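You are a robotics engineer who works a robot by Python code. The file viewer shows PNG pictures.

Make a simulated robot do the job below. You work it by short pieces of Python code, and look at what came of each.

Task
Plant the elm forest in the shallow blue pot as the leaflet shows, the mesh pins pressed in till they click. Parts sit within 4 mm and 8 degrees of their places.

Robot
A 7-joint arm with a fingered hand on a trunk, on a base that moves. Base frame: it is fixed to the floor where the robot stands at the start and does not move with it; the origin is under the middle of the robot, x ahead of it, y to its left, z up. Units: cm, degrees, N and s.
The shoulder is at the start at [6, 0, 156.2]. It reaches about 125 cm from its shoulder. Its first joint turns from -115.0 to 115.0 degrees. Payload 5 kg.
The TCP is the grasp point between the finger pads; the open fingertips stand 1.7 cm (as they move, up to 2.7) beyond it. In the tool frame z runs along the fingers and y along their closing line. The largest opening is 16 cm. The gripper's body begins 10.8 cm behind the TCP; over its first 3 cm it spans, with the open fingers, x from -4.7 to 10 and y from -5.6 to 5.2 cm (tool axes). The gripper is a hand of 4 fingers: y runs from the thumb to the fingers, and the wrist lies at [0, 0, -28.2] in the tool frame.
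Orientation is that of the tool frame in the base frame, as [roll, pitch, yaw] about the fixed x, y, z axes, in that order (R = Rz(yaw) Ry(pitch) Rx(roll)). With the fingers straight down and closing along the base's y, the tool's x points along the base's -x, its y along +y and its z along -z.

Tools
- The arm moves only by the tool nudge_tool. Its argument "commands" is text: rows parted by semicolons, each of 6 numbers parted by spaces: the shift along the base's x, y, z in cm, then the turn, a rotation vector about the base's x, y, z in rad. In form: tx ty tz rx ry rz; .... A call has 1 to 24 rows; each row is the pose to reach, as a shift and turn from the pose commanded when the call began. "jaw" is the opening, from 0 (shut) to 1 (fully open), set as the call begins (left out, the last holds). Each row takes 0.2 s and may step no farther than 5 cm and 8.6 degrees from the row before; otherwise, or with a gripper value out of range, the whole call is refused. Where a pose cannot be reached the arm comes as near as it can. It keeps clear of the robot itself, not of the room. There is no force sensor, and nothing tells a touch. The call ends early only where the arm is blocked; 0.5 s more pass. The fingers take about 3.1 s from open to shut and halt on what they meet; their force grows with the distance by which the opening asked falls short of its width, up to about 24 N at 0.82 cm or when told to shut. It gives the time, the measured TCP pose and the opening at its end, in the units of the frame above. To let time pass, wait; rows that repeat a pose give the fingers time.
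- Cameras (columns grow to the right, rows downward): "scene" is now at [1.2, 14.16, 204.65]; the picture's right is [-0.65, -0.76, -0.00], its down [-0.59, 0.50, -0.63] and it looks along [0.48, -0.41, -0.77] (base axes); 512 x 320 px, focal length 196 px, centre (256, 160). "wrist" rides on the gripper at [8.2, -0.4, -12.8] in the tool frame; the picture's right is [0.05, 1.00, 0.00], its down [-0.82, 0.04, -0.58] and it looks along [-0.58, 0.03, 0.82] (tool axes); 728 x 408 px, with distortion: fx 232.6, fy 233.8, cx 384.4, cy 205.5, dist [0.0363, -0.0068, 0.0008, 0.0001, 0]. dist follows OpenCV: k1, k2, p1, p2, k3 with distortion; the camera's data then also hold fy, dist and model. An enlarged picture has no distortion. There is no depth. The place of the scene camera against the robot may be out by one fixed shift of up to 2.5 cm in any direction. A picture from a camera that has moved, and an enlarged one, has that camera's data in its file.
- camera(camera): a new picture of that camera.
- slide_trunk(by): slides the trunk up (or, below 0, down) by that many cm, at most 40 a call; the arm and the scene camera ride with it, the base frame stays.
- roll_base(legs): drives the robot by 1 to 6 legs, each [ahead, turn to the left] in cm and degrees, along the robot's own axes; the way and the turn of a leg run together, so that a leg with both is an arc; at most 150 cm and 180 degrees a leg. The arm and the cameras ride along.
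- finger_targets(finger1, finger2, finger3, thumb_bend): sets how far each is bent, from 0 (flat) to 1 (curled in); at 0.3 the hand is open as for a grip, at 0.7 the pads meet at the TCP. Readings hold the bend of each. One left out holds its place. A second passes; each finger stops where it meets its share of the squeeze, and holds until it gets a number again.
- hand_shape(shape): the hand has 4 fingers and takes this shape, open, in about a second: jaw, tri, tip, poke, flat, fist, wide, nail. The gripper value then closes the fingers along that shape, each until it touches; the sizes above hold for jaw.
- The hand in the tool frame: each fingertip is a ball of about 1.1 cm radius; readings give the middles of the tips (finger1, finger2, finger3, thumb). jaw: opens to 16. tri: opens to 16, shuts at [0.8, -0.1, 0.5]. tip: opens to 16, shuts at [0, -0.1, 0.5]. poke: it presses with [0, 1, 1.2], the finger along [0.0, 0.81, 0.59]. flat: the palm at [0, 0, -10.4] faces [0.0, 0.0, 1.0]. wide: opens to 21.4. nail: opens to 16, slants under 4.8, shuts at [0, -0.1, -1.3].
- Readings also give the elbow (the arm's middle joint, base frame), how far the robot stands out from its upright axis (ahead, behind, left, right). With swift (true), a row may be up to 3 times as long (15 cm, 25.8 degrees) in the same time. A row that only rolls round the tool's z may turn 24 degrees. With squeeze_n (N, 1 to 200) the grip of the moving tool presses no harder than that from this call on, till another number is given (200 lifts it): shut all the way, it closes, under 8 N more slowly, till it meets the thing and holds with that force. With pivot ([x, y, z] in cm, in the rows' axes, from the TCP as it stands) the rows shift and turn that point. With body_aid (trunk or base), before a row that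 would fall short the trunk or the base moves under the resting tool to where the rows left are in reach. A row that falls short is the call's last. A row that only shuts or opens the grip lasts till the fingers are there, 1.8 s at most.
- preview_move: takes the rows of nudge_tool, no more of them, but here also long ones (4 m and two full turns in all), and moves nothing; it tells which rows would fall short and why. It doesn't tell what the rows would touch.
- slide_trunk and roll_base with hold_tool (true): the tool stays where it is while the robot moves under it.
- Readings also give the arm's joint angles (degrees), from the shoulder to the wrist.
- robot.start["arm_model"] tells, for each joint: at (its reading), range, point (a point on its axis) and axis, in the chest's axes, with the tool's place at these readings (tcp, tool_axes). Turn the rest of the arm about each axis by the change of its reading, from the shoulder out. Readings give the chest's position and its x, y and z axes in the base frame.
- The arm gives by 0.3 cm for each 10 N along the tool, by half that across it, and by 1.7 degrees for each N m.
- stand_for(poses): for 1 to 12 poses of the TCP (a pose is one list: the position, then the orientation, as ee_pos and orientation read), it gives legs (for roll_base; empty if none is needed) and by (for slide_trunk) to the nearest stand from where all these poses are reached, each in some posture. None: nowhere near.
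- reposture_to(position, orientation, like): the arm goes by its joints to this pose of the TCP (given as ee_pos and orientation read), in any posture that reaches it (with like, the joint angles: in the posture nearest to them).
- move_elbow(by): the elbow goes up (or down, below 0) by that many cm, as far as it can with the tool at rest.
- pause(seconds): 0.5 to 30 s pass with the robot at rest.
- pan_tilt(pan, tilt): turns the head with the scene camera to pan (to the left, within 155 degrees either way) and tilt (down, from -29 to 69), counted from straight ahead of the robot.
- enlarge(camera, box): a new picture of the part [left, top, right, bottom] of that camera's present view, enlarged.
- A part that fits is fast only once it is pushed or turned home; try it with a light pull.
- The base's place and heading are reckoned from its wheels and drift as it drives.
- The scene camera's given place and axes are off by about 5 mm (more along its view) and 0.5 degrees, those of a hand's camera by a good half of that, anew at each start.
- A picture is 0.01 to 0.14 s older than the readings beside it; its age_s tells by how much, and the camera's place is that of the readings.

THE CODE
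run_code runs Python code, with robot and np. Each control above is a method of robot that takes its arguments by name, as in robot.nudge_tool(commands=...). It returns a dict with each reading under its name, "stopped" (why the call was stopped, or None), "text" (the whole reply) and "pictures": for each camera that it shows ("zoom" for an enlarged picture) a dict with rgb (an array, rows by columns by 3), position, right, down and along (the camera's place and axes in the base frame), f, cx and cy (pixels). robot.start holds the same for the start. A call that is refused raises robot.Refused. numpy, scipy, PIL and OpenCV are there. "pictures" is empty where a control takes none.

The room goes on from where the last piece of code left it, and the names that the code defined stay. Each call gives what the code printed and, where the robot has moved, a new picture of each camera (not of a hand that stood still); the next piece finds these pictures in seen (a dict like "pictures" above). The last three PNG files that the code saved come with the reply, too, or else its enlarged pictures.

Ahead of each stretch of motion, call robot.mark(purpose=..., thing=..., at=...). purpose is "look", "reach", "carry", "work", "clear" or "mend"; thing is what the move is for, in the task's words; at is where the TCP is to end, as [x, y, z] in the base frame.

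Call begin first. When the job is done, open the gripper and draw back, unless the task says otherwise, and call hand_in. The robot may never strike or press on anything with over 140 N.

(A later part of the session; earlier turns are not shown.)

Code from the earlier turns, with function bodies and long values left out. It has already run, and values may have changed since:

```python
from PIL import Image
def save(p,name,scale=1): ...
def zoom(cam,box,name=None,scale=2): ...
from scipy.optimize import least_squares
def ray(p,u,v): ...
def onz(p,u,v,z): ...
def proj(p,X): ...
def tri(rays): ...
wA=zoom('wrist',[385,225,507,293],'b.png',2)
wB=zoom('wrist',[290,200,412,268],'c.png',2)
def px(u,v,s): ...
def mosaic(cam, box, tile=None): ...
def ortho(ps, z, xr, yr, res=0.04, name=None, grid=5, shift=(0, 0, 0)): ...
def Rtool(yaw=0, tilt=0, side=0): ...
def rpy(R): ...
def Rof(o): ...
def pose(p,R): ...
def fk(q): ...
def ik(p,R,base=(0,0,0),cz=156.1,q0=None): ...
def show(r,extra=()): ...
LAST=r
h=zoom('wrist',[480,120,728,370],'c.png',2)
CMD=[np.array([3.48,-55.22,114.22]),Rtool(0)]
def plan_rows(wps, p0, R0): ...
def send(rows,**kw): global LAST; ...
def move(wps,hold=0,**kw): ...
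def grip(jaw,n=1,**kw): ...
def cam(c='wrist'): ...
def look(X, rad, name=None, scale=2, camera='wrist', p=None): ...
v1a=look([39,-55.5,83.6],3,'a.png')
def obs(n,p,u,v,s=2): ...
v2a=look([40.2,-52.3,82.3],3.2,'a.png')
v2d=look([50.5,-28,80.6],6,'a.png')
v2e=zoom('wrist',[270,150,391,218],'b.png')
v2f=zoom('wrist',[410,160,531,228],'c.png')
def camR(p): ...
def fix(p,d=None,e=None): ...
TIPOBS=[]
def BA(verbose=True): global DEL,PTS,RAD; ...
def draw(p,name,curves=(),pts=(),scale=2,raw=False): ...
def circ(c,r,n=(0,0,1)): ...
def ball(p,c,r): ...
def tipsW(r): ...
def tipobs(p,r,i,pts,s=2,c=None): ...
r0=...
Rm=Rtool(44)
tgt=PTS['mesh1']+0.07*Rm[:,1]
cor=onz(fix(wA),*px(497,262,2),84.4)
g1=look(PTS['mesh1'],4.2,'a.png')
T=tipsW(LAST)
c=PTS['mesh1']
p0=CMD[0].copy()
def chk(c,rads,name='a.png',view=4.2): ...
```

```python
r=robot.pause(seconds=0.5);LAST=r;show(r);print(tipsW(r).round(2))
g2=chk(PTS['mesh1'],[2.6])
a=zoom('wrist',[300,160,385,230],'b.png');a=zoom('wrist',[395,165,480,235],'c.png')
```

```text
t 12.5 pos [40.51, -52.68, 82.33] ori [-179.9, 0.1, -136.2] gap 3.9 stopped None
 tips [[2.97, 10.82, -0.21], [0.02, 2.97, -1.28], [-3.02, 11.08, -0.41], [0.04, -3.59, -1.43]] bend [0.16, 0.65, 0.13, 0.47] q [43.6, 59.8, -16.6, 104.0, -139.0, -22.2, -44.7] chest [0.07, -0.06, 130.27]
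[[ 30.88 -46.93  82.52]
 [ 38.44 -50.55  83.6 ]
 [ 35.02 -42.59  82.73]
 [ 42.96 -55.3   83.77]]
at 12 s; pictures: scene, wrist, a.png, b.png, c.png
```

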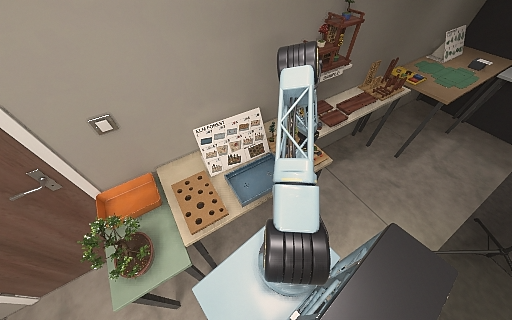

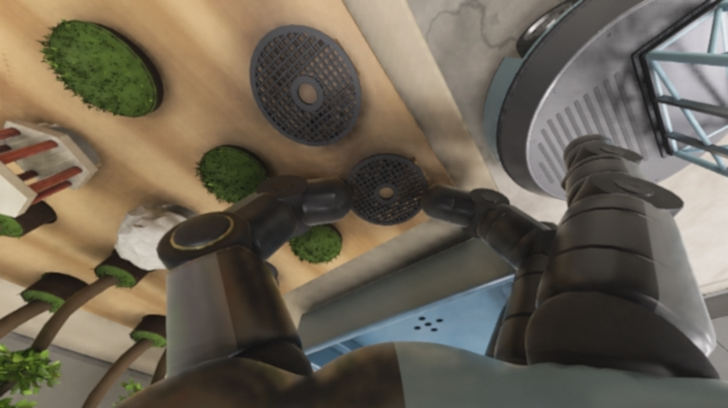

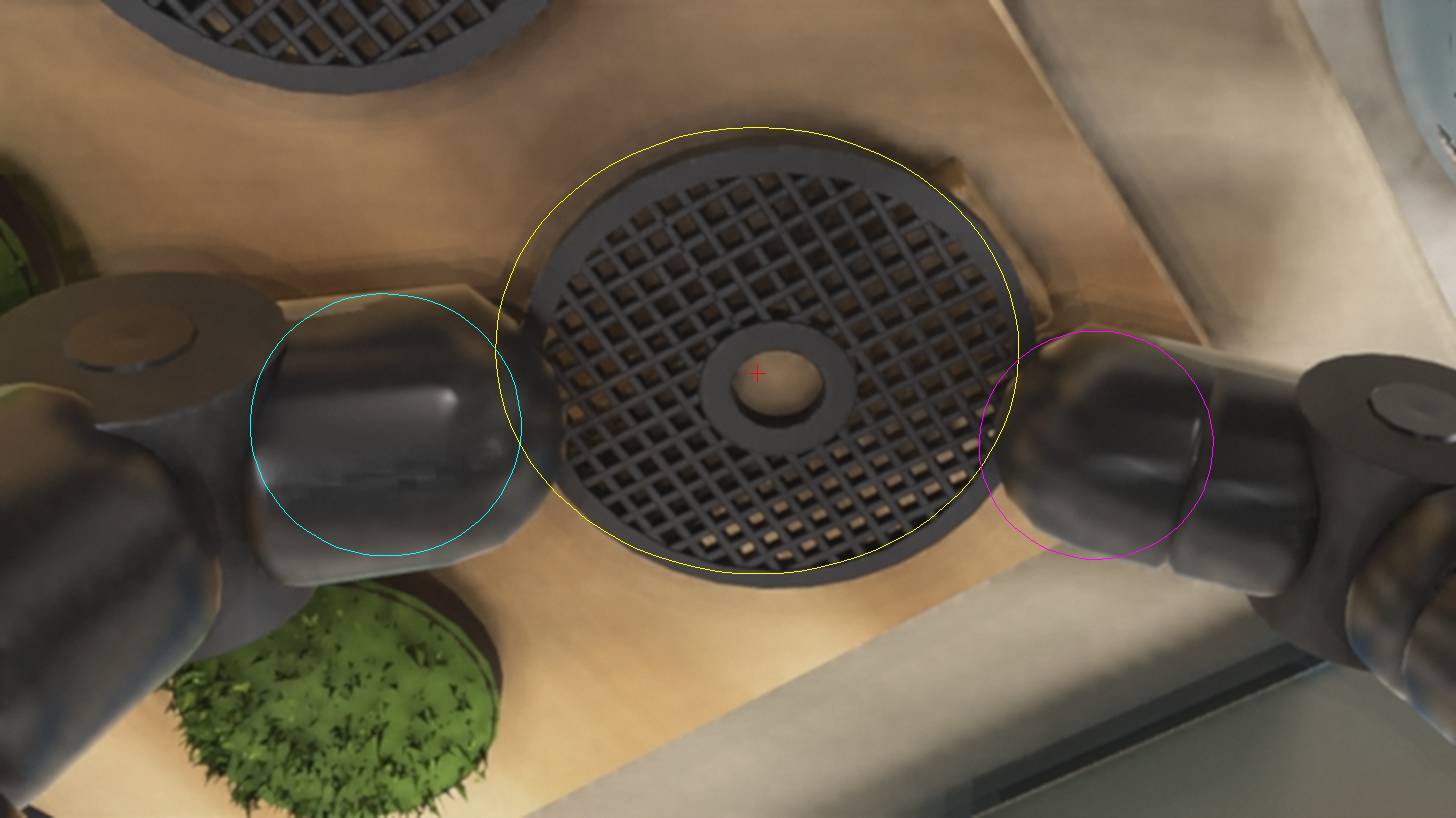

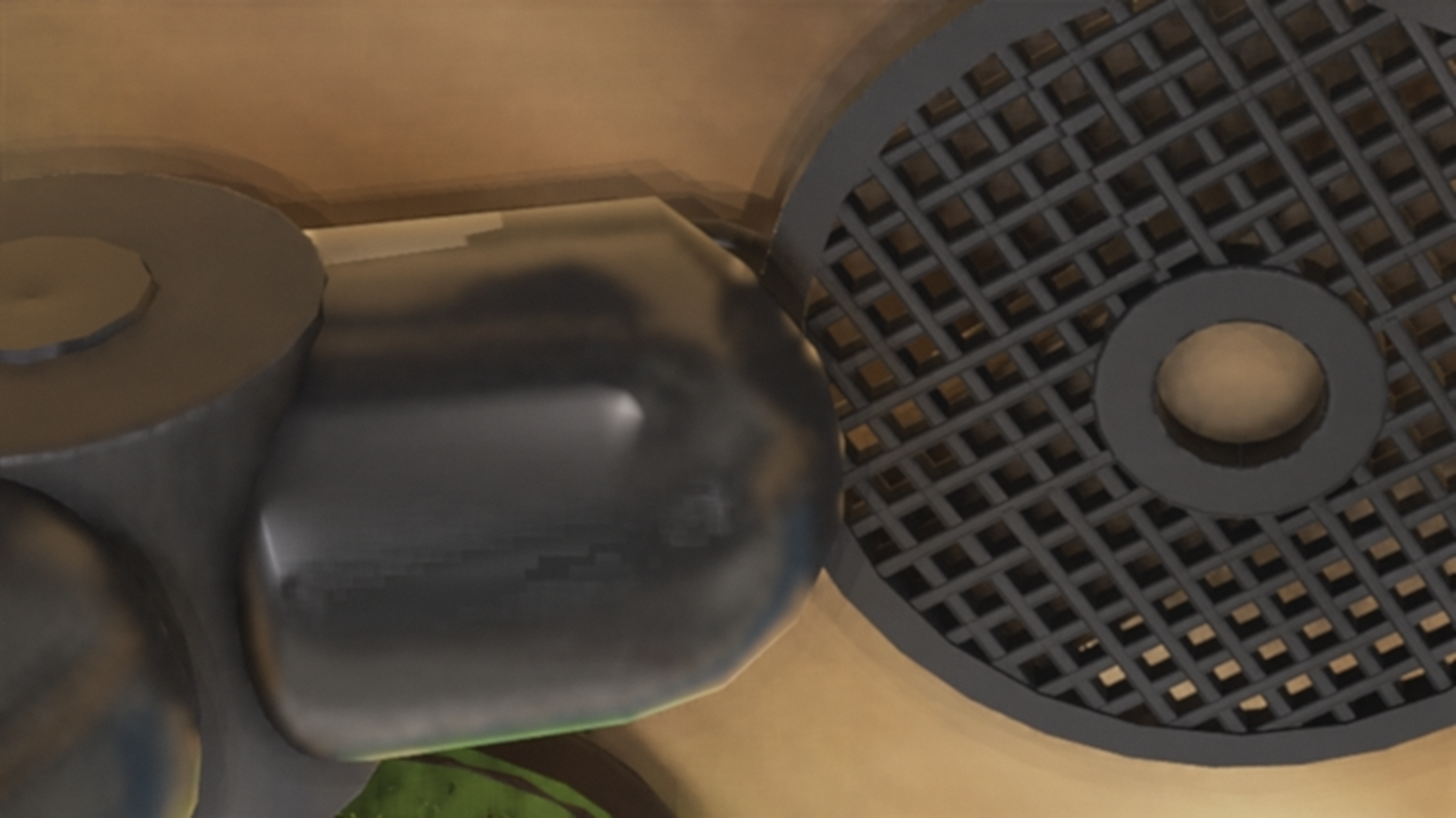

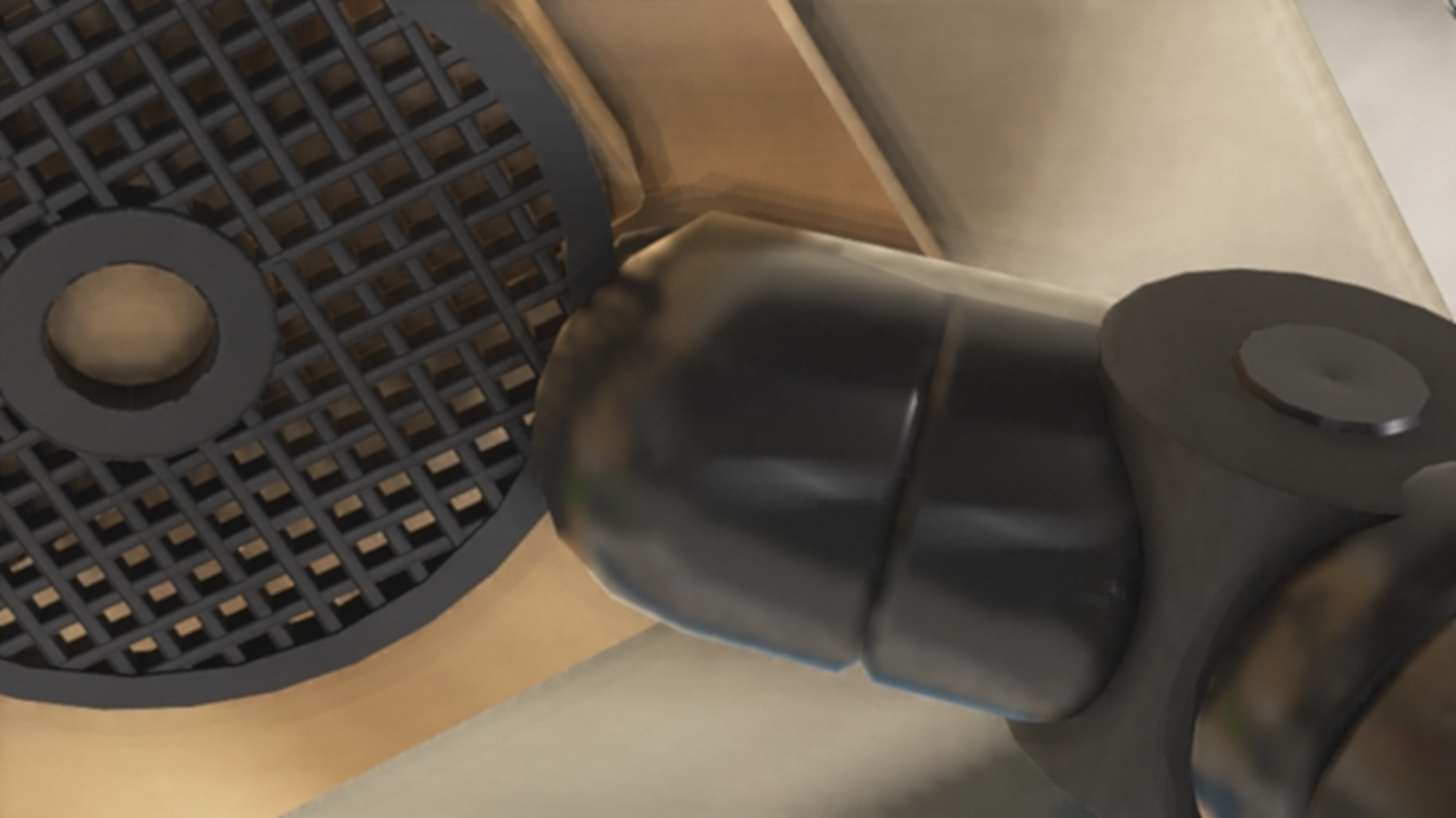

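```python
robot.mark(purpose='carry',thing='mesh',at=[49.8,-36.4,81.5])
p0=CMD[0].copy()
r=move([(p0+[0,0,2.4],Rm,0.8),(p0+[0,0,6],Rm,1.8)])
g3=chk(PTS['mesh1']+[0,0,5.8],[2.6])
```

```text
t 13.9 pos [40.69, -52.69, 88.13] ori [-179.9, 0.0, -136.1] gap 4.1 stopped None
 tips [[2.9, 10.26, 0.03], [0.03, 2.74, -1.07], [-3.0, 10.75, -0.18], [0.04, -3.59, -1.43]] bend [0.21, 0.66, 0.17, 0.47] q [40.7, 54.4, -20.5, 106.2, -140.2, -26.5, -43.5] chest [0.08, -0.1, 130.27]
 cmd [ 40.63 -52.75  88.1 ] err [0.06 0.06 0.03] [-0.07 -0.07 -0.1 ]
at 14 s; pictures: scene, wrist, a.png
```

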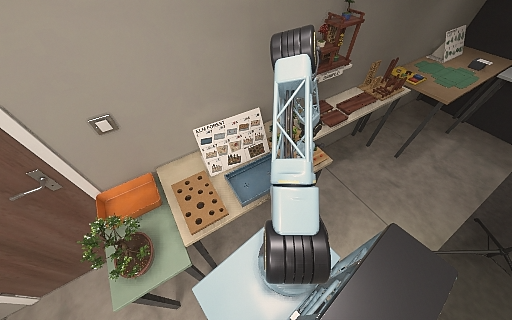

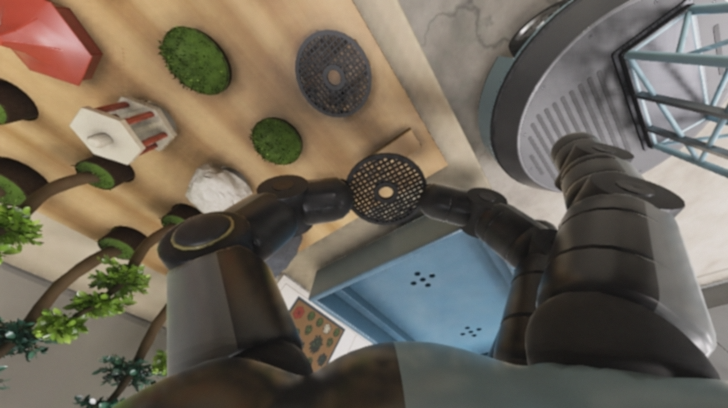

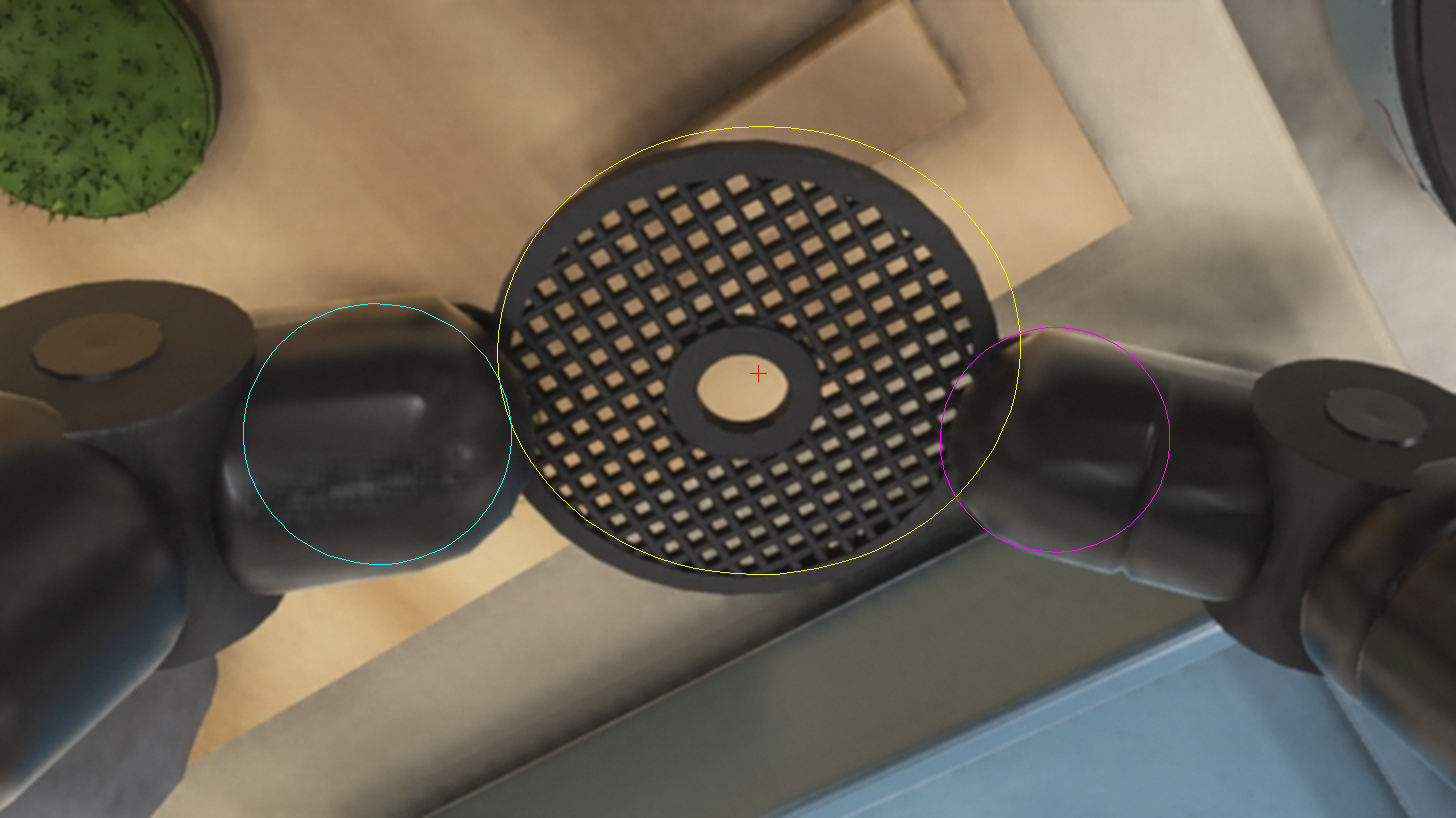

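```python
TY=-9.1
Rp=Rtool(TY)
hR=PTS['holeR'].copy()
r=move([([45,-45,88.8],Rtool(17),3.0,1),([hR[0],hR[1],85.0],Rp,2.5)],squeeze_n=10,hold=1)
g4=look(np.array(LAST['ee_pos'])+[0,0,-1],4.5,'a.png')
```

```text
t 16.2 pos [49.76, -36.31, 85.08] ori [-179.8, -0.1, 171.2] gap 3.62 stopped None
 tips [[3.02, 10.97, -0.41], [0.03, 2.74, -1.07], [-3.06, 11.02, -0.24], [0.04, -3.59, -1.43]] bend [0.15, 0.66, 0.15, 0.47] q [18.6, 56.3, -25.1, 114.5, -118.6, -23.5, 6.6] chest [-0.02, -0.02, 130.26]
 cmd [ 49.84 -36.4   85.  ] err [-0.08  0.09  0.08] [-0.18  0.13  0.3 ]
at 16 s; pictures: scene, wrist, a.png
```

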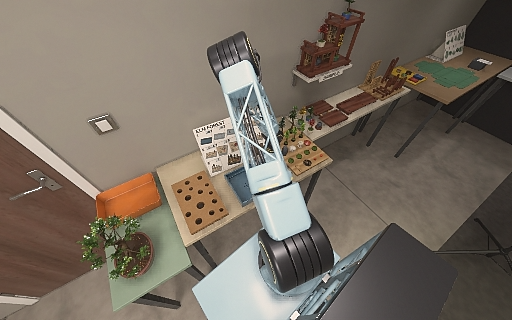

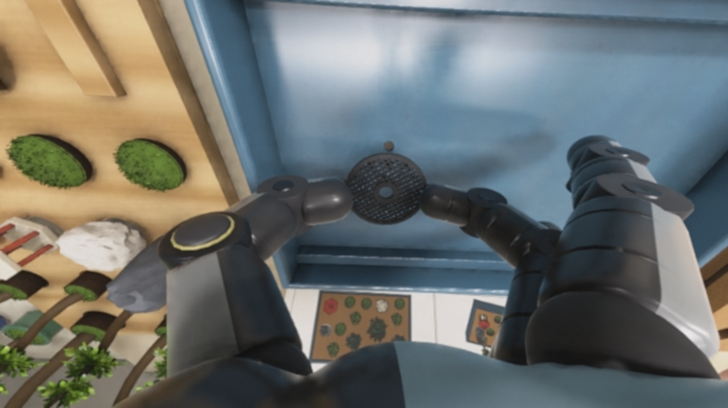

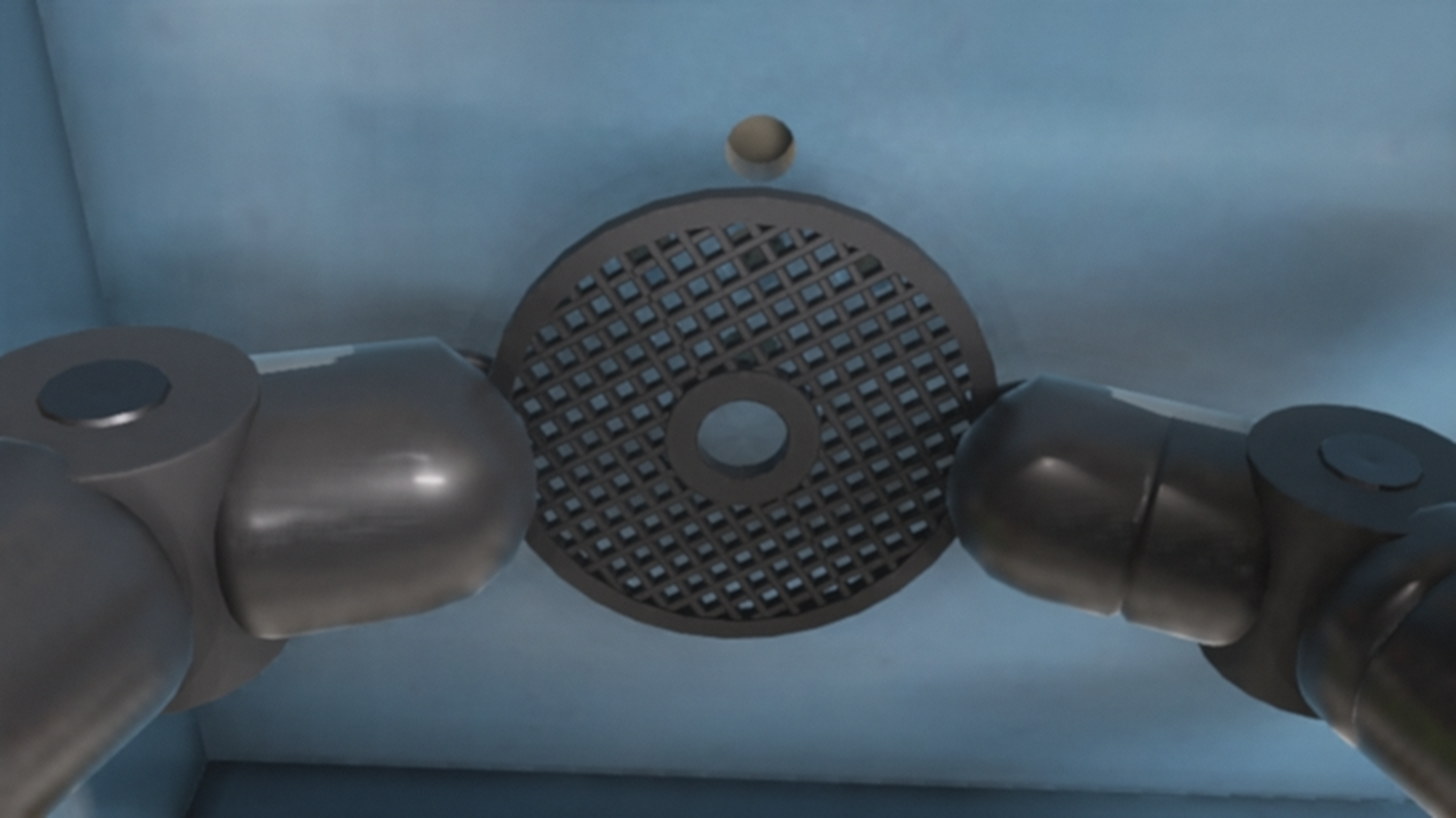

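```python
from scipy.ndimage import map_coordinates, gaussian_filter
def toolpose(r=None):
    r=r or LAST;return np.array(r['ee_pos']),Rof(r['orientation'])
def ontool(p,u,v,x,r=None):
    tp,tR=toolpose(r);o,d=ray(fix(p),u,v);o=tR.T@(o-tp);d=tR.T@d;return o+d*(x-o[0])/d[0]
def edges(p,C,w=6,pol=0,sig=1.0):
    # C closed 3d curve -> edge px along normals
    q=fix(p);uv=proj(q,C);t=np.roll(uv,-1,0)-np.roll(uv,1,0);n=np.stack([t[:,1],-t[:,0]],1);n/=np.linalg.norm(n,axis=1)[:,None]
    n*=np.sign(((uv-uv.mean(0))*n).sum(1))[:,None]
    s=np.arange(-w,w+.01,.25);P=uv[:,None]+s[None,:,None]*n[:,None]
    im=gaussian_filter(p['rgb'].astype(float),(sig,sig,0))
    V=np.stack([map_coordinates(im[...,k],[P[...,1],P[...,0]],order=1,mode='nearest') for k in range(3)],-1)
    G=np.gradient(V,axis=1);g=np.linalg.norm(G,axis=2) if pol==0 else pol*G.sum(2)
    k=g.argmax(1);H,W=im.shape[:2]
    E=P[np.arange(len(uv)),k];ok=(k>0)&(k<len(s)-1)&(E[:,0]>1)&(E[:,0]<W-2)&(E[:,1]>1)&(E[:,1]<H-2)
    return E,ok,g.max(1)
def fitcirc(p,pts,c0,r,z=None,free_n=False,free_r=False,n0=(0,0,1)):
    # pts: px list; returns centre, normal, radius
    q=fix(p);R=[ray(q,u,v) for u,v in pts];O=R[0][0];D=np.array([a[1] for a in R])
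    def un(x):
        c=np.array([x[0],x[1],x[2] if z is None else z]);n=np.array(n0,float)+(np.array([x[3],x[4],0]) if free_n else 0);n=n/np.linalg.norm(n)
        return c,n,(x[5] if free_r else r)
    def f(x):
        c,n,rr=un(x);X=O+D*(((c-O)@n)/(D@n))[:,None];return np.r_[np.linalg.norm(X-c,axis=1)-rr,1e-6*(x-x0)]
    x0=np.r_[c0,0,0,r];s=least_squares(f,x0,loss='cauchy',f_scale=0.02)
    return un(s.x)+(np.median(np.abs(s.fun[:-6])),)
def autocirc(p,c0,r,w=(8,4,3),pol=0,mask=None,**k):
    c=np.array(c0,float);n=k.get('n0',(0,0,1))
    for ww in w:
        C=circ(c,r,n)[:-1];E,ok,g=edges(p,C,ww,pol)
        if mask is not None: ok&=mask(C-c)
        c,n,r,e=fitcirc(p,E[ok],c,r,**k)
    return c,n,r,e
P2=lambda L,s=2:[px(u,v,s) for u,v in L]
for rr in (2.6,0.78,0.46): print(autocirc(v2a,PTS['mesh1'],rr,z=PTS['mesh1'][2],free_r=True))
pts=P2([(750,197),(640,213),(560,272),(512,350),(860,218),(940,285),(985,360),(950,548),(880,603),(750,637),(620,608),(545,558)])
tp,tR=toolpose()
c,n,rr,e=fitcirc(g4,pts,tp,2.6,free_n=True);print(c,n,e,'tool',tR.T@(c-tp))
print('hole ray at z',onz(fix(g4),*px(743,438,2),c[2]))
print('near drain',onz(fix(g4),*px(760,148,2),81.06))
w=seen['wrist']
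print('DIP',ontool(g4,*px(105,393,2),1.3),'mid',ontool(w,202,231,1.6),'mid outer',ontool(w,150,248,1.5),'fingerDIP',ontool(g4,*px(1372,461,2),1.1))
print('ledge corner',onz(fix(g4),*px(207,762,2),81.06),'wall foot',onz(fix(g4),*px(70,190,2),81.06))
draw(g4,'a.png',[circ(c,2.6,n),circ(c,0.46,n),circ(c-0.3*n,0.46,n),circ(hR,0.38)],[c])
```

```text
(array([ 40.70125132, -52.80761331,  82.48908632]), array([0., 0., 1.]), np.float64(2.594591923251572), np.float64(0.003922142450681676))
(array([ 40.69848675, -52.80675473,  82.48908632]), array([0., 0., 1.]), np.float64(0.7764462408700905), np.float64(0.007426328503360002))
(array([ 40.70076398, -52.79977881,  82.48908632]), array([0., 0., 1.]), np.float64(0.4580794362890829), np.float64(0.006756113223626015))
[ 50.17108419 -36.47157751  84.64740428] [-0.08774942  0.00906564  0.99610133] 0.01469738776726981 tool [-0.4317185  -0.09527742  0.4321781 ]
hole ray at z [ 50.19055894 -36.50525425  84.64740428]
near drain [ 48.42917653 -36.11107562  81.06      ]
DIP [ 1.3        -5.59308613 -1.9955731 ] mid [ 1.6        -7.12253529 -5.92637631] mid outer [ 1.5        -8.36555292 -6.72984107] fingerDIP [ 1.1         5.24650212 -2.02193546]
ledge corner [ 57.58631981 -45.89260407  81.06      ] wall foot [ 48.04291564 -44.45968119  81.06      ]
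at 16 s; pictures: a.png
```

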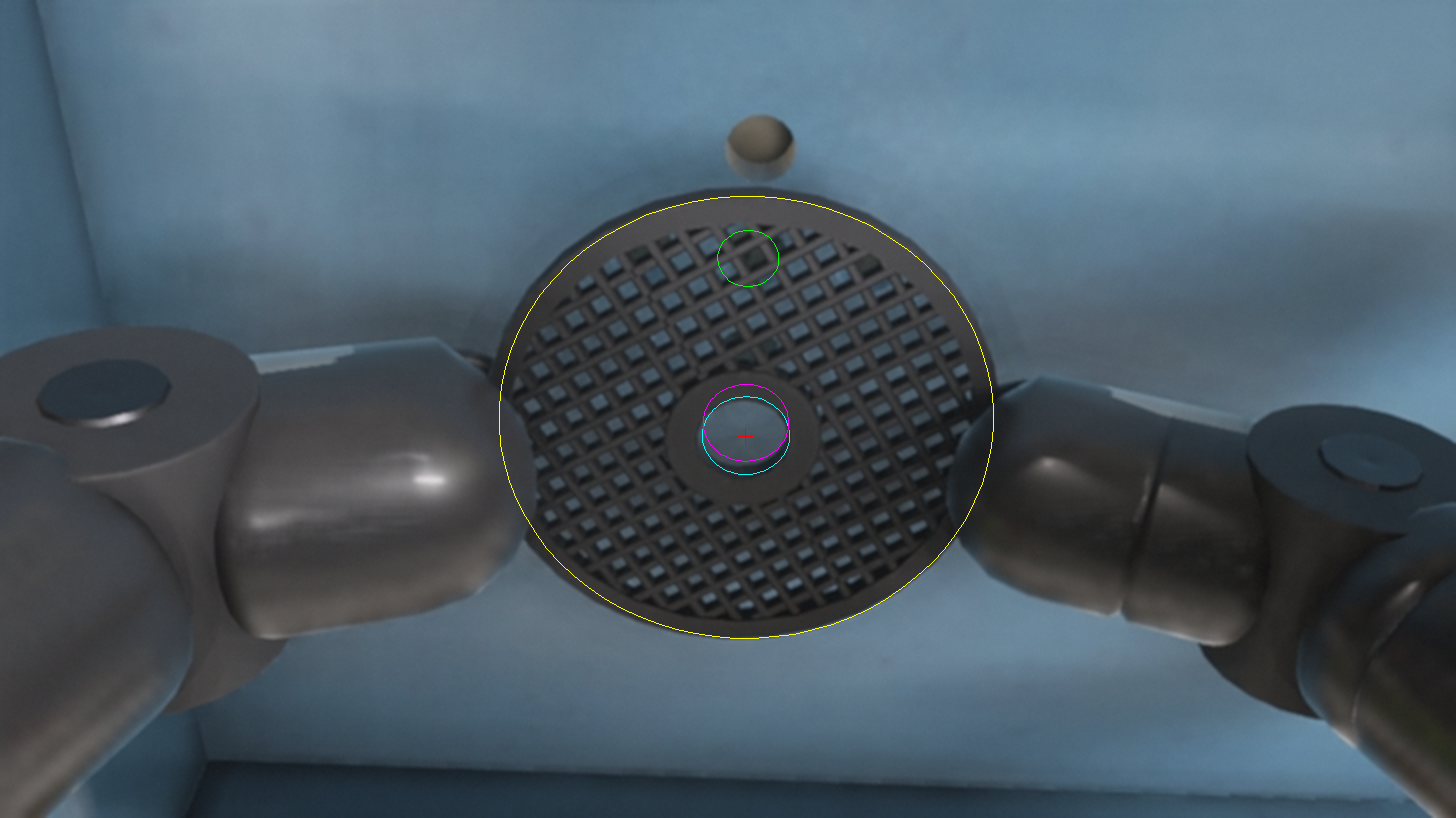

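```python
def meshfit(g,c0,n0=(0,0,1),name='a.png',R=None):
    tp,tR=toolpose()
    c=np.array(c0,float);n=np.array(n0,float);q=fix(g)
    for w in (7,4,3,2):
        pts=[];rs=[]
        for rr,pol in ((2.595,1),(0.458,-1)):
            C=circ(c,rr,n)[:-1];d=(C-c)@tR/rr
            far=d[:,0]<0   # side away from the camera: top edge is the outline
            if rr>1:
                Ca=np.where(far[:,None],C,C-0.25*n);m=np.abs(d[:,0])>0.45
                E,ok,gm=edges(g,Ca,w,1);pts+=list(E[ok&m]);rs+=[(rr,0 if f else 0.25) for f in far[ok&m]]
            else:
                Ca=np.where(far[:,None],C-0.25*n,C)
                E,ok,gm=edges(g,Ca,w,-1);pts+=list(E[ok]);rs+=[(rr,0.25 if f else 0) for f in far[ok]]
        D=np.array([ray(q,*a)[1] for a in pts]);O=q['position'];rs=np.array(rs)
        def f(x):
            nn=np.array([x[3],x[4],1.]);nn/=np.linalg.norm(nn);cc=x[:3]-rs[:,1:2]*nn
            X=O+D*(((cc-O)@nn)/(D@nn))[:,None];return np.linalg.norm(X-cc,axis=1)-rs[:,0]
        s=least_squares(f,np.r_[c,n[:2]/n[2]],loss='cauchy',f_scale=0.015);c=s.x[:3];n=np.array([s.x[3],s.x[4],1]);n/=np.linalg.norm(n)
    print('mesh',c.round(3),'n',n.round(3),'med',np.median(np.abs(s.fun)).round(4),len(pts),'tool',(tR.T@(c-tp)).round(2))
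    if name: draw(g,name,[circ(c,2.595,n),circ(c-.25*n,2.595,n),circ(c,0.458,n),circ(c-0.25*n,0.458,n)],[c])
    return c,n
cm,nm=meshfit(g4,c,n)
for q in (v2d,):
    print([onz(fix(q),*px(*a,2),81.06).round(2) for a in [(405.5,83),(510,37),(304,128.5),(465,147),(343,17)]])
print(autocirc(g4,[48.43,-36.11,81.06],0.38,z=81.06,free_r=True))
```

```text
mesh [ 49.853 -36.476  85.223] n [-0.004  0.027  1.   ] med 0.0055 121 tool [-0.12 -0.15 -0.14]
[array([ 49.84, -36.42,  81.06]), array([ 48.46, -36.2 ,  81.06]), array([ 51.23, -36.64,  81.06]), array([ 50.06, -35.04,  81.06]), array([ 49.63, -37.8 ,  81.06])]
(array([ 48.43899438, -36.11174502,  81.06      ]), array([0., 0., 1.]), np.float64(0.4110279254590481), np.float64(0.0053779391358927675))
at 16 s; pictures: a.png
```

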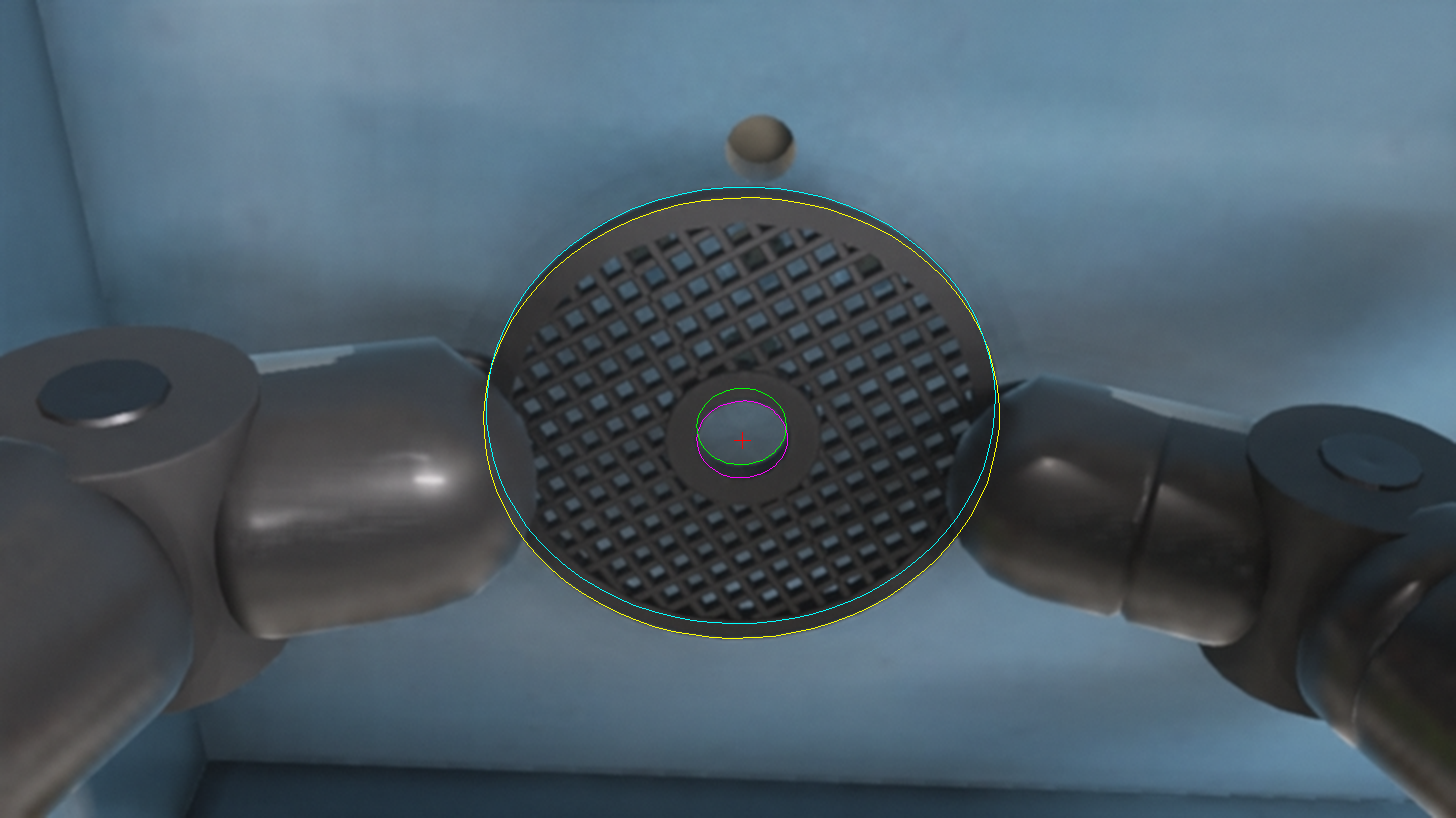

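```python
def rel(cur,target,Rnew=None):
    # new commanded pose that takes held point cur (as measured now) to target, with new commanded orientation
    Rn=CMD[1] if Rnew is None else Rnew;dR=Rn@CMD[1].T
    tp,_=toolpose()
    return CMD[0]+(np.array(target)-dR@(np.array(cur)-tp)-tp),Rn
pn,Rn=rel(cm,[49.825,-36.33,81.62],Rtool(TY,0,3))
r=move([(pn+[0,0,1.0],Rn,1.4),(pn,Rn,0.5)])
g5=look(np.array(LAST['ee_pos']),4.0)
cm,nm=meshfit(g5,[49.83,-36.33,81.62],[0,-0.025,1])
```

```text
t 17.5 pos [49.83, -36.33, 81.51] ori [176.7, 0.4, 171.0] gap 3.64 stopped None
 tips [[3.09, 10.39, -0.14], [0.03, 2.74, -1.07], [-2.99, 10.38, -0.01], [0.04, -3.59, -1.43]] bend [0.2, 0.66, 0.2, 0.47] q [22.7, 59.8, -22.0, 111.7, -116.4, -24.7, 3.1] chest [-0.03, -0.02, 130.27]
 cmd [ 49.81 -36.25  81.41] err [ 0.02 -0.08  0.1 ] [ 0.23 -0.44  0.1 ]
mesh [ 49.593 -36.31   81.781] n [-0.023  0.044  0.999] med 0.0135 74 tool [ 0.24 -0.   -0.27]
at 17 s; pictures: scene, wrist, a.png
```

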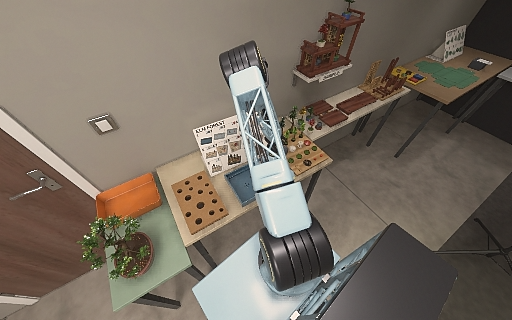

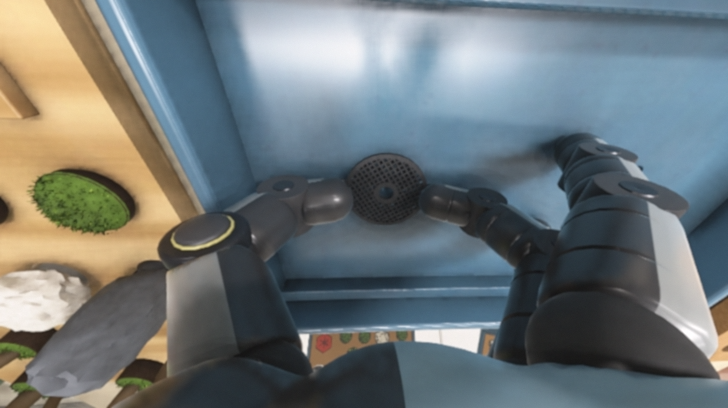

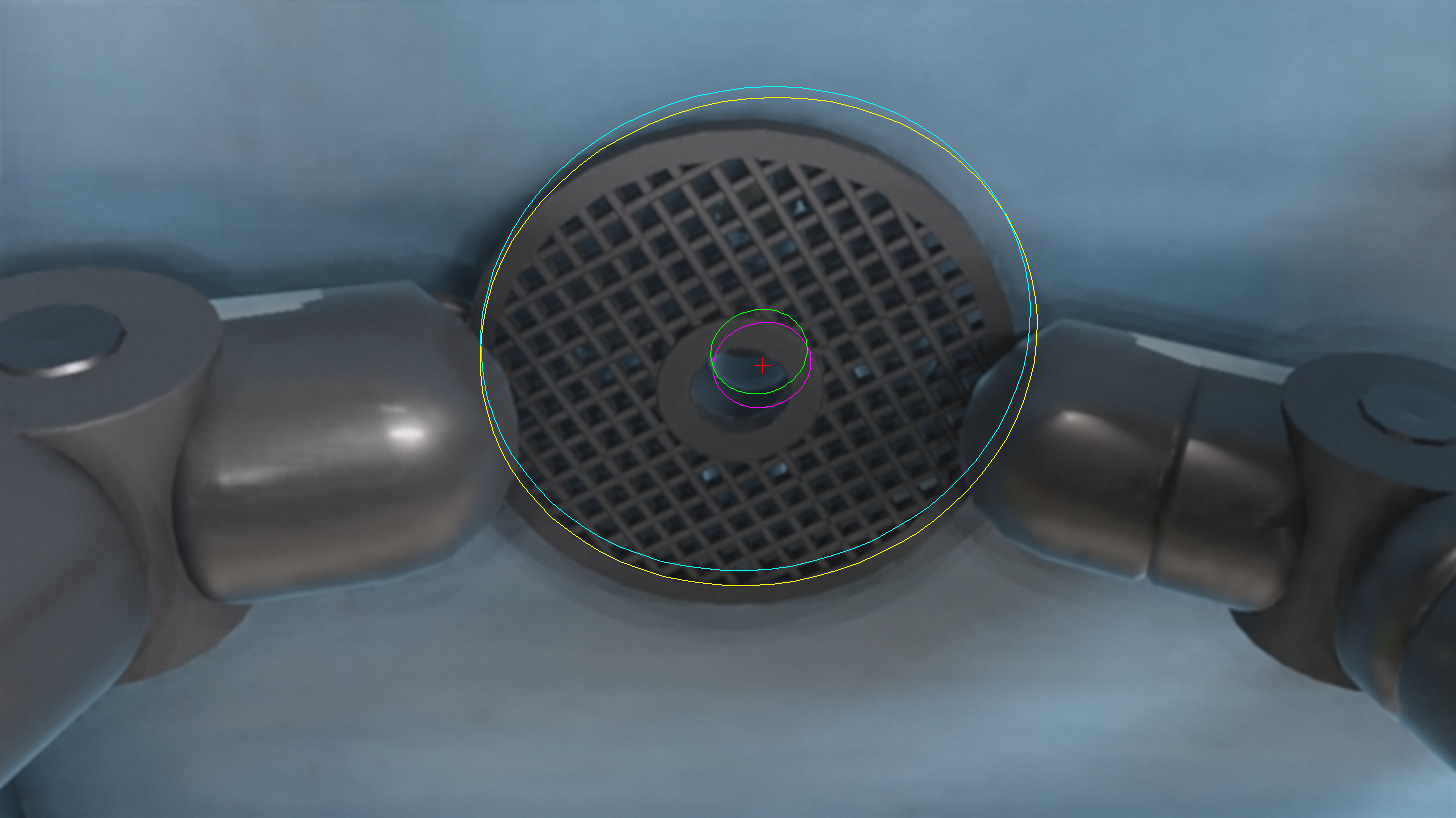

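```python
tp,tR=toolpose()
cm,nm=meshfit(g5,tp+tR@[-0.12,-0.15,-0.14],[0,-0.025,1],name=None)
g=look(cm,1.2)
draw(g,'a.png',[circ(cm,0.458,nm),circ(cm-0.25*nm,0.458,nm),circ([49.825,-36.33,81.06],0.41)],[cm])
Image.fromarray(np.clip(g['rgb'].astype(float)*2,0,255).astype(np.uint8)).resize((1456,818),Image.LANCZOS).save('b.png')
print('ledge corner',onz(fix(seen['wrist']),284,279,81.06))
```

```text
mesh [ 49.802 -36.554  81.857] n [-0.009 -0.034  0.999] med 0.0102 92 tool [-0.01 -0.21 -0.36]
ledge corner [ 57.65113251 -46.14626632  81.06      ]
at 17 s; pictures: a.png, b.png
```

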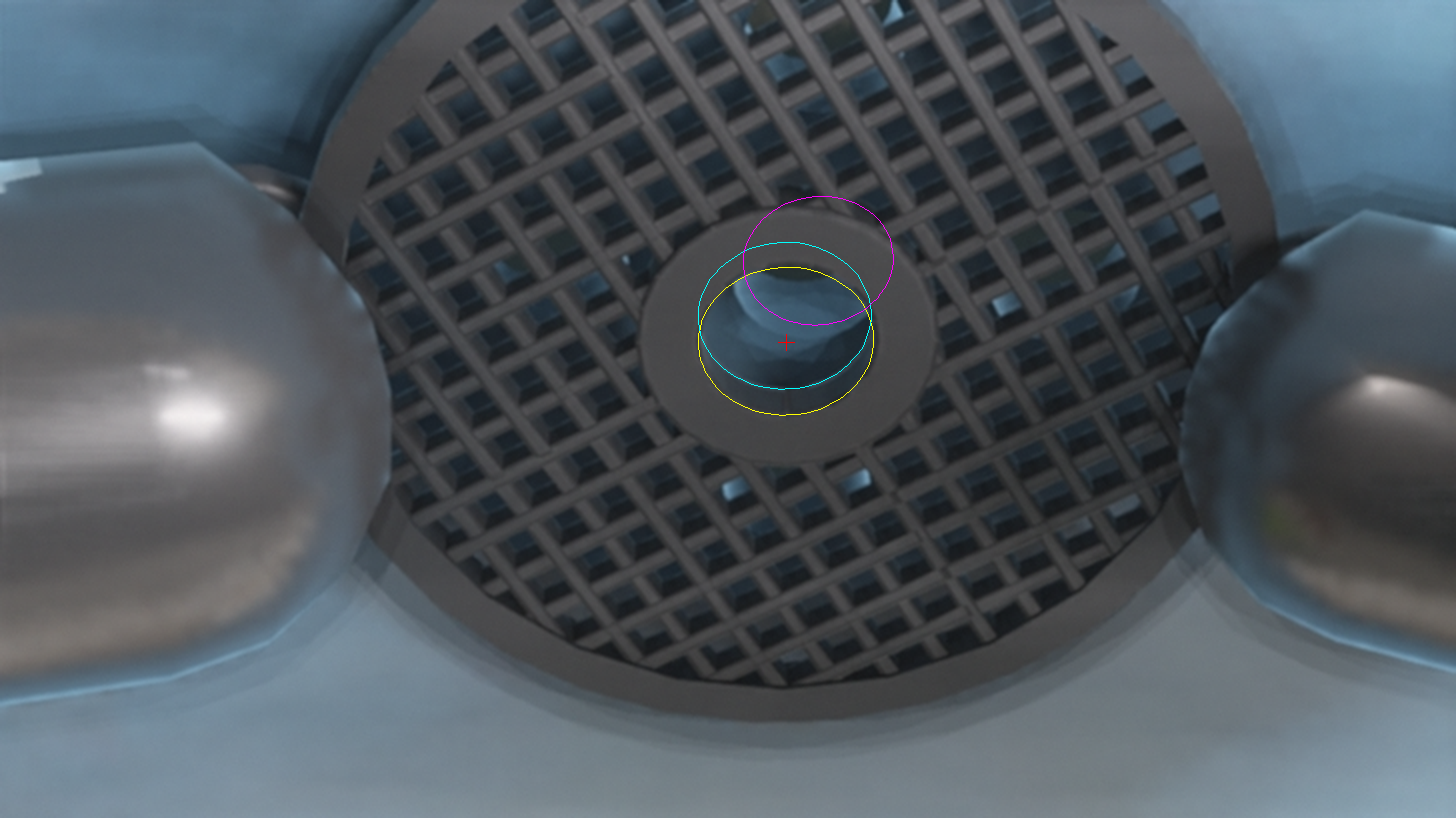

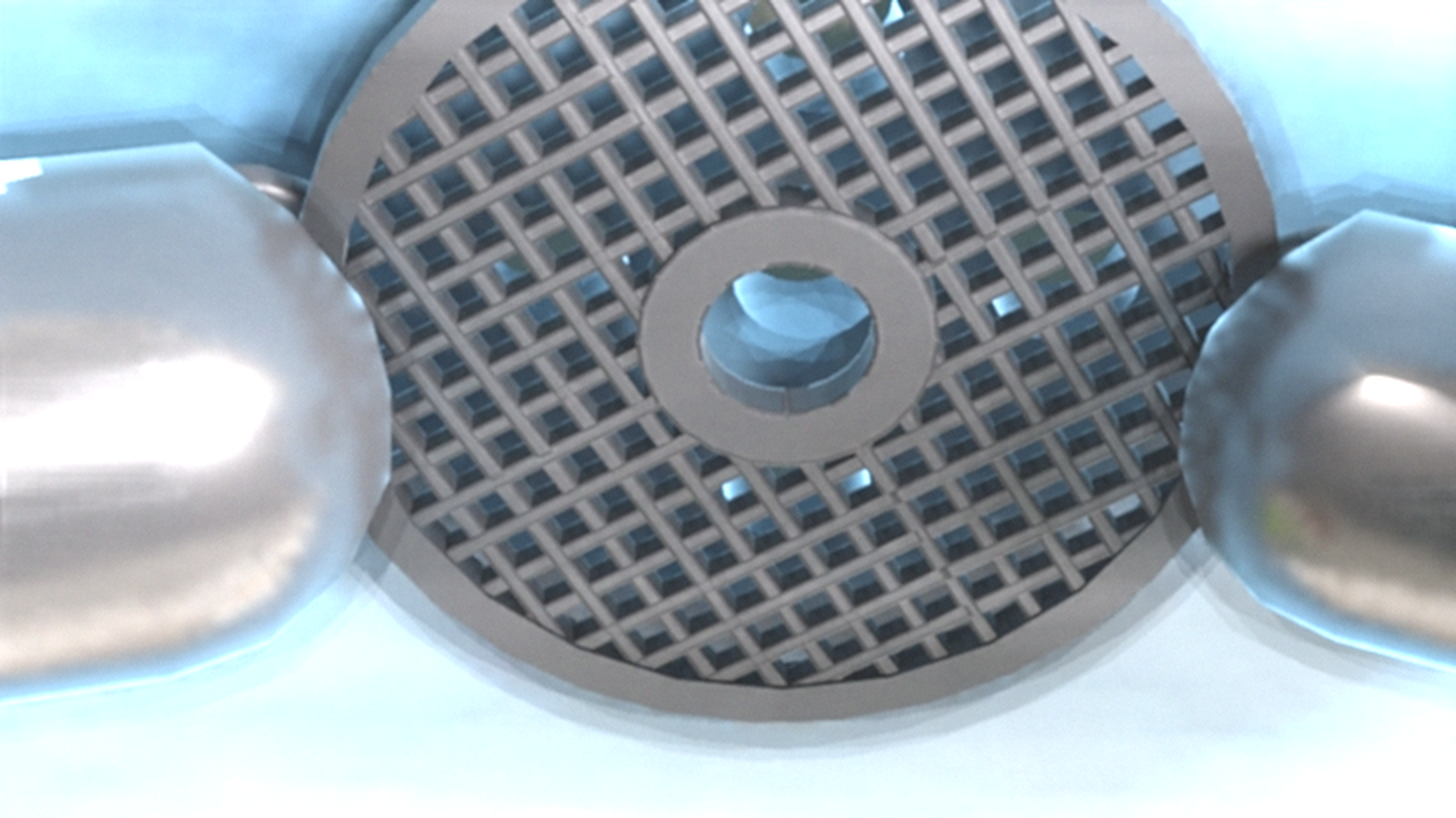

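```python
p0=CMD[0]+[0.03,0.12,-0.25];Rn=CMD[1]
r=send([(p0,Rn)])
robot.mark(purpose='clear',thing='mesh',at=[49.8,-36.3,86])
r=send([(p0+[0,0,d],Rn) for d in (0.15,0.45,0.7,1.0,2.0,3.5)],jaw=6.0/16)
g6=look([49.83,-36.35,81.3],3.6)
cm,nm=meshfit(g6,[49.83,-36.35,81.31],name='a.png')
g=look(cm,1.2);Image.fromarray(np.clip(g['rgb'].astype(float)*2,0,255).astype(np.uint8)).resize((1456,818),Image.LANCZOS).save('b.png')
```

```text
t 18.0 pos [49.78, -36.17, 81.22] ori [176.7, 0.4, 171.0] gap 3.64 stopped None
 tips [[3.04, 10.94, -0.27], [0.03, 2.74, -1.07], [-2.93, 10.9, -0.27], [0.12, -3.37, -1.38]] bend [0.15, 0.66, 0.15, 0.47] q [22.7, 60.0, -21.7, 111.6, -116.2, -24.5, 3.0] chest [-0.03, -0.04, 130.26]
 cmd [ 49.84 -36.13  81.16] err [-0.06 -0.04  0.06] [ 0.23 -0.44  0.1 ]
t 19.8 pos [49.75, -36.17, 84.68] ori [177.1, 0.1, 171.0] gap 6.01 stopped None
 tips [[3.04, 12.43, -1.37], [-0.01, 4.05, -0.28], [-2.92, 12.31, -1.31], [0.07, -4.27, -0.54]] bend [0.02, 0.57, 0.02, 0.42] q [20.5, 56.9, -24.4, 113.2, -119.4, -26.6, 6.4] chest [-0.02, -0.03, 130.27]
 cmd [ 49.84 -36.13  84.66] err [-0.09 -0.04  0.02] [-0.11 -0.08  0.1 ]
mesh [ 50.099 -36.304  81.013] n [0.037 0.141 0.989] med 0.0098 72 tool [-0.36 -0.26  3.66]
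at 20 s; pictures: scene, wrist, a.png, b.png
```

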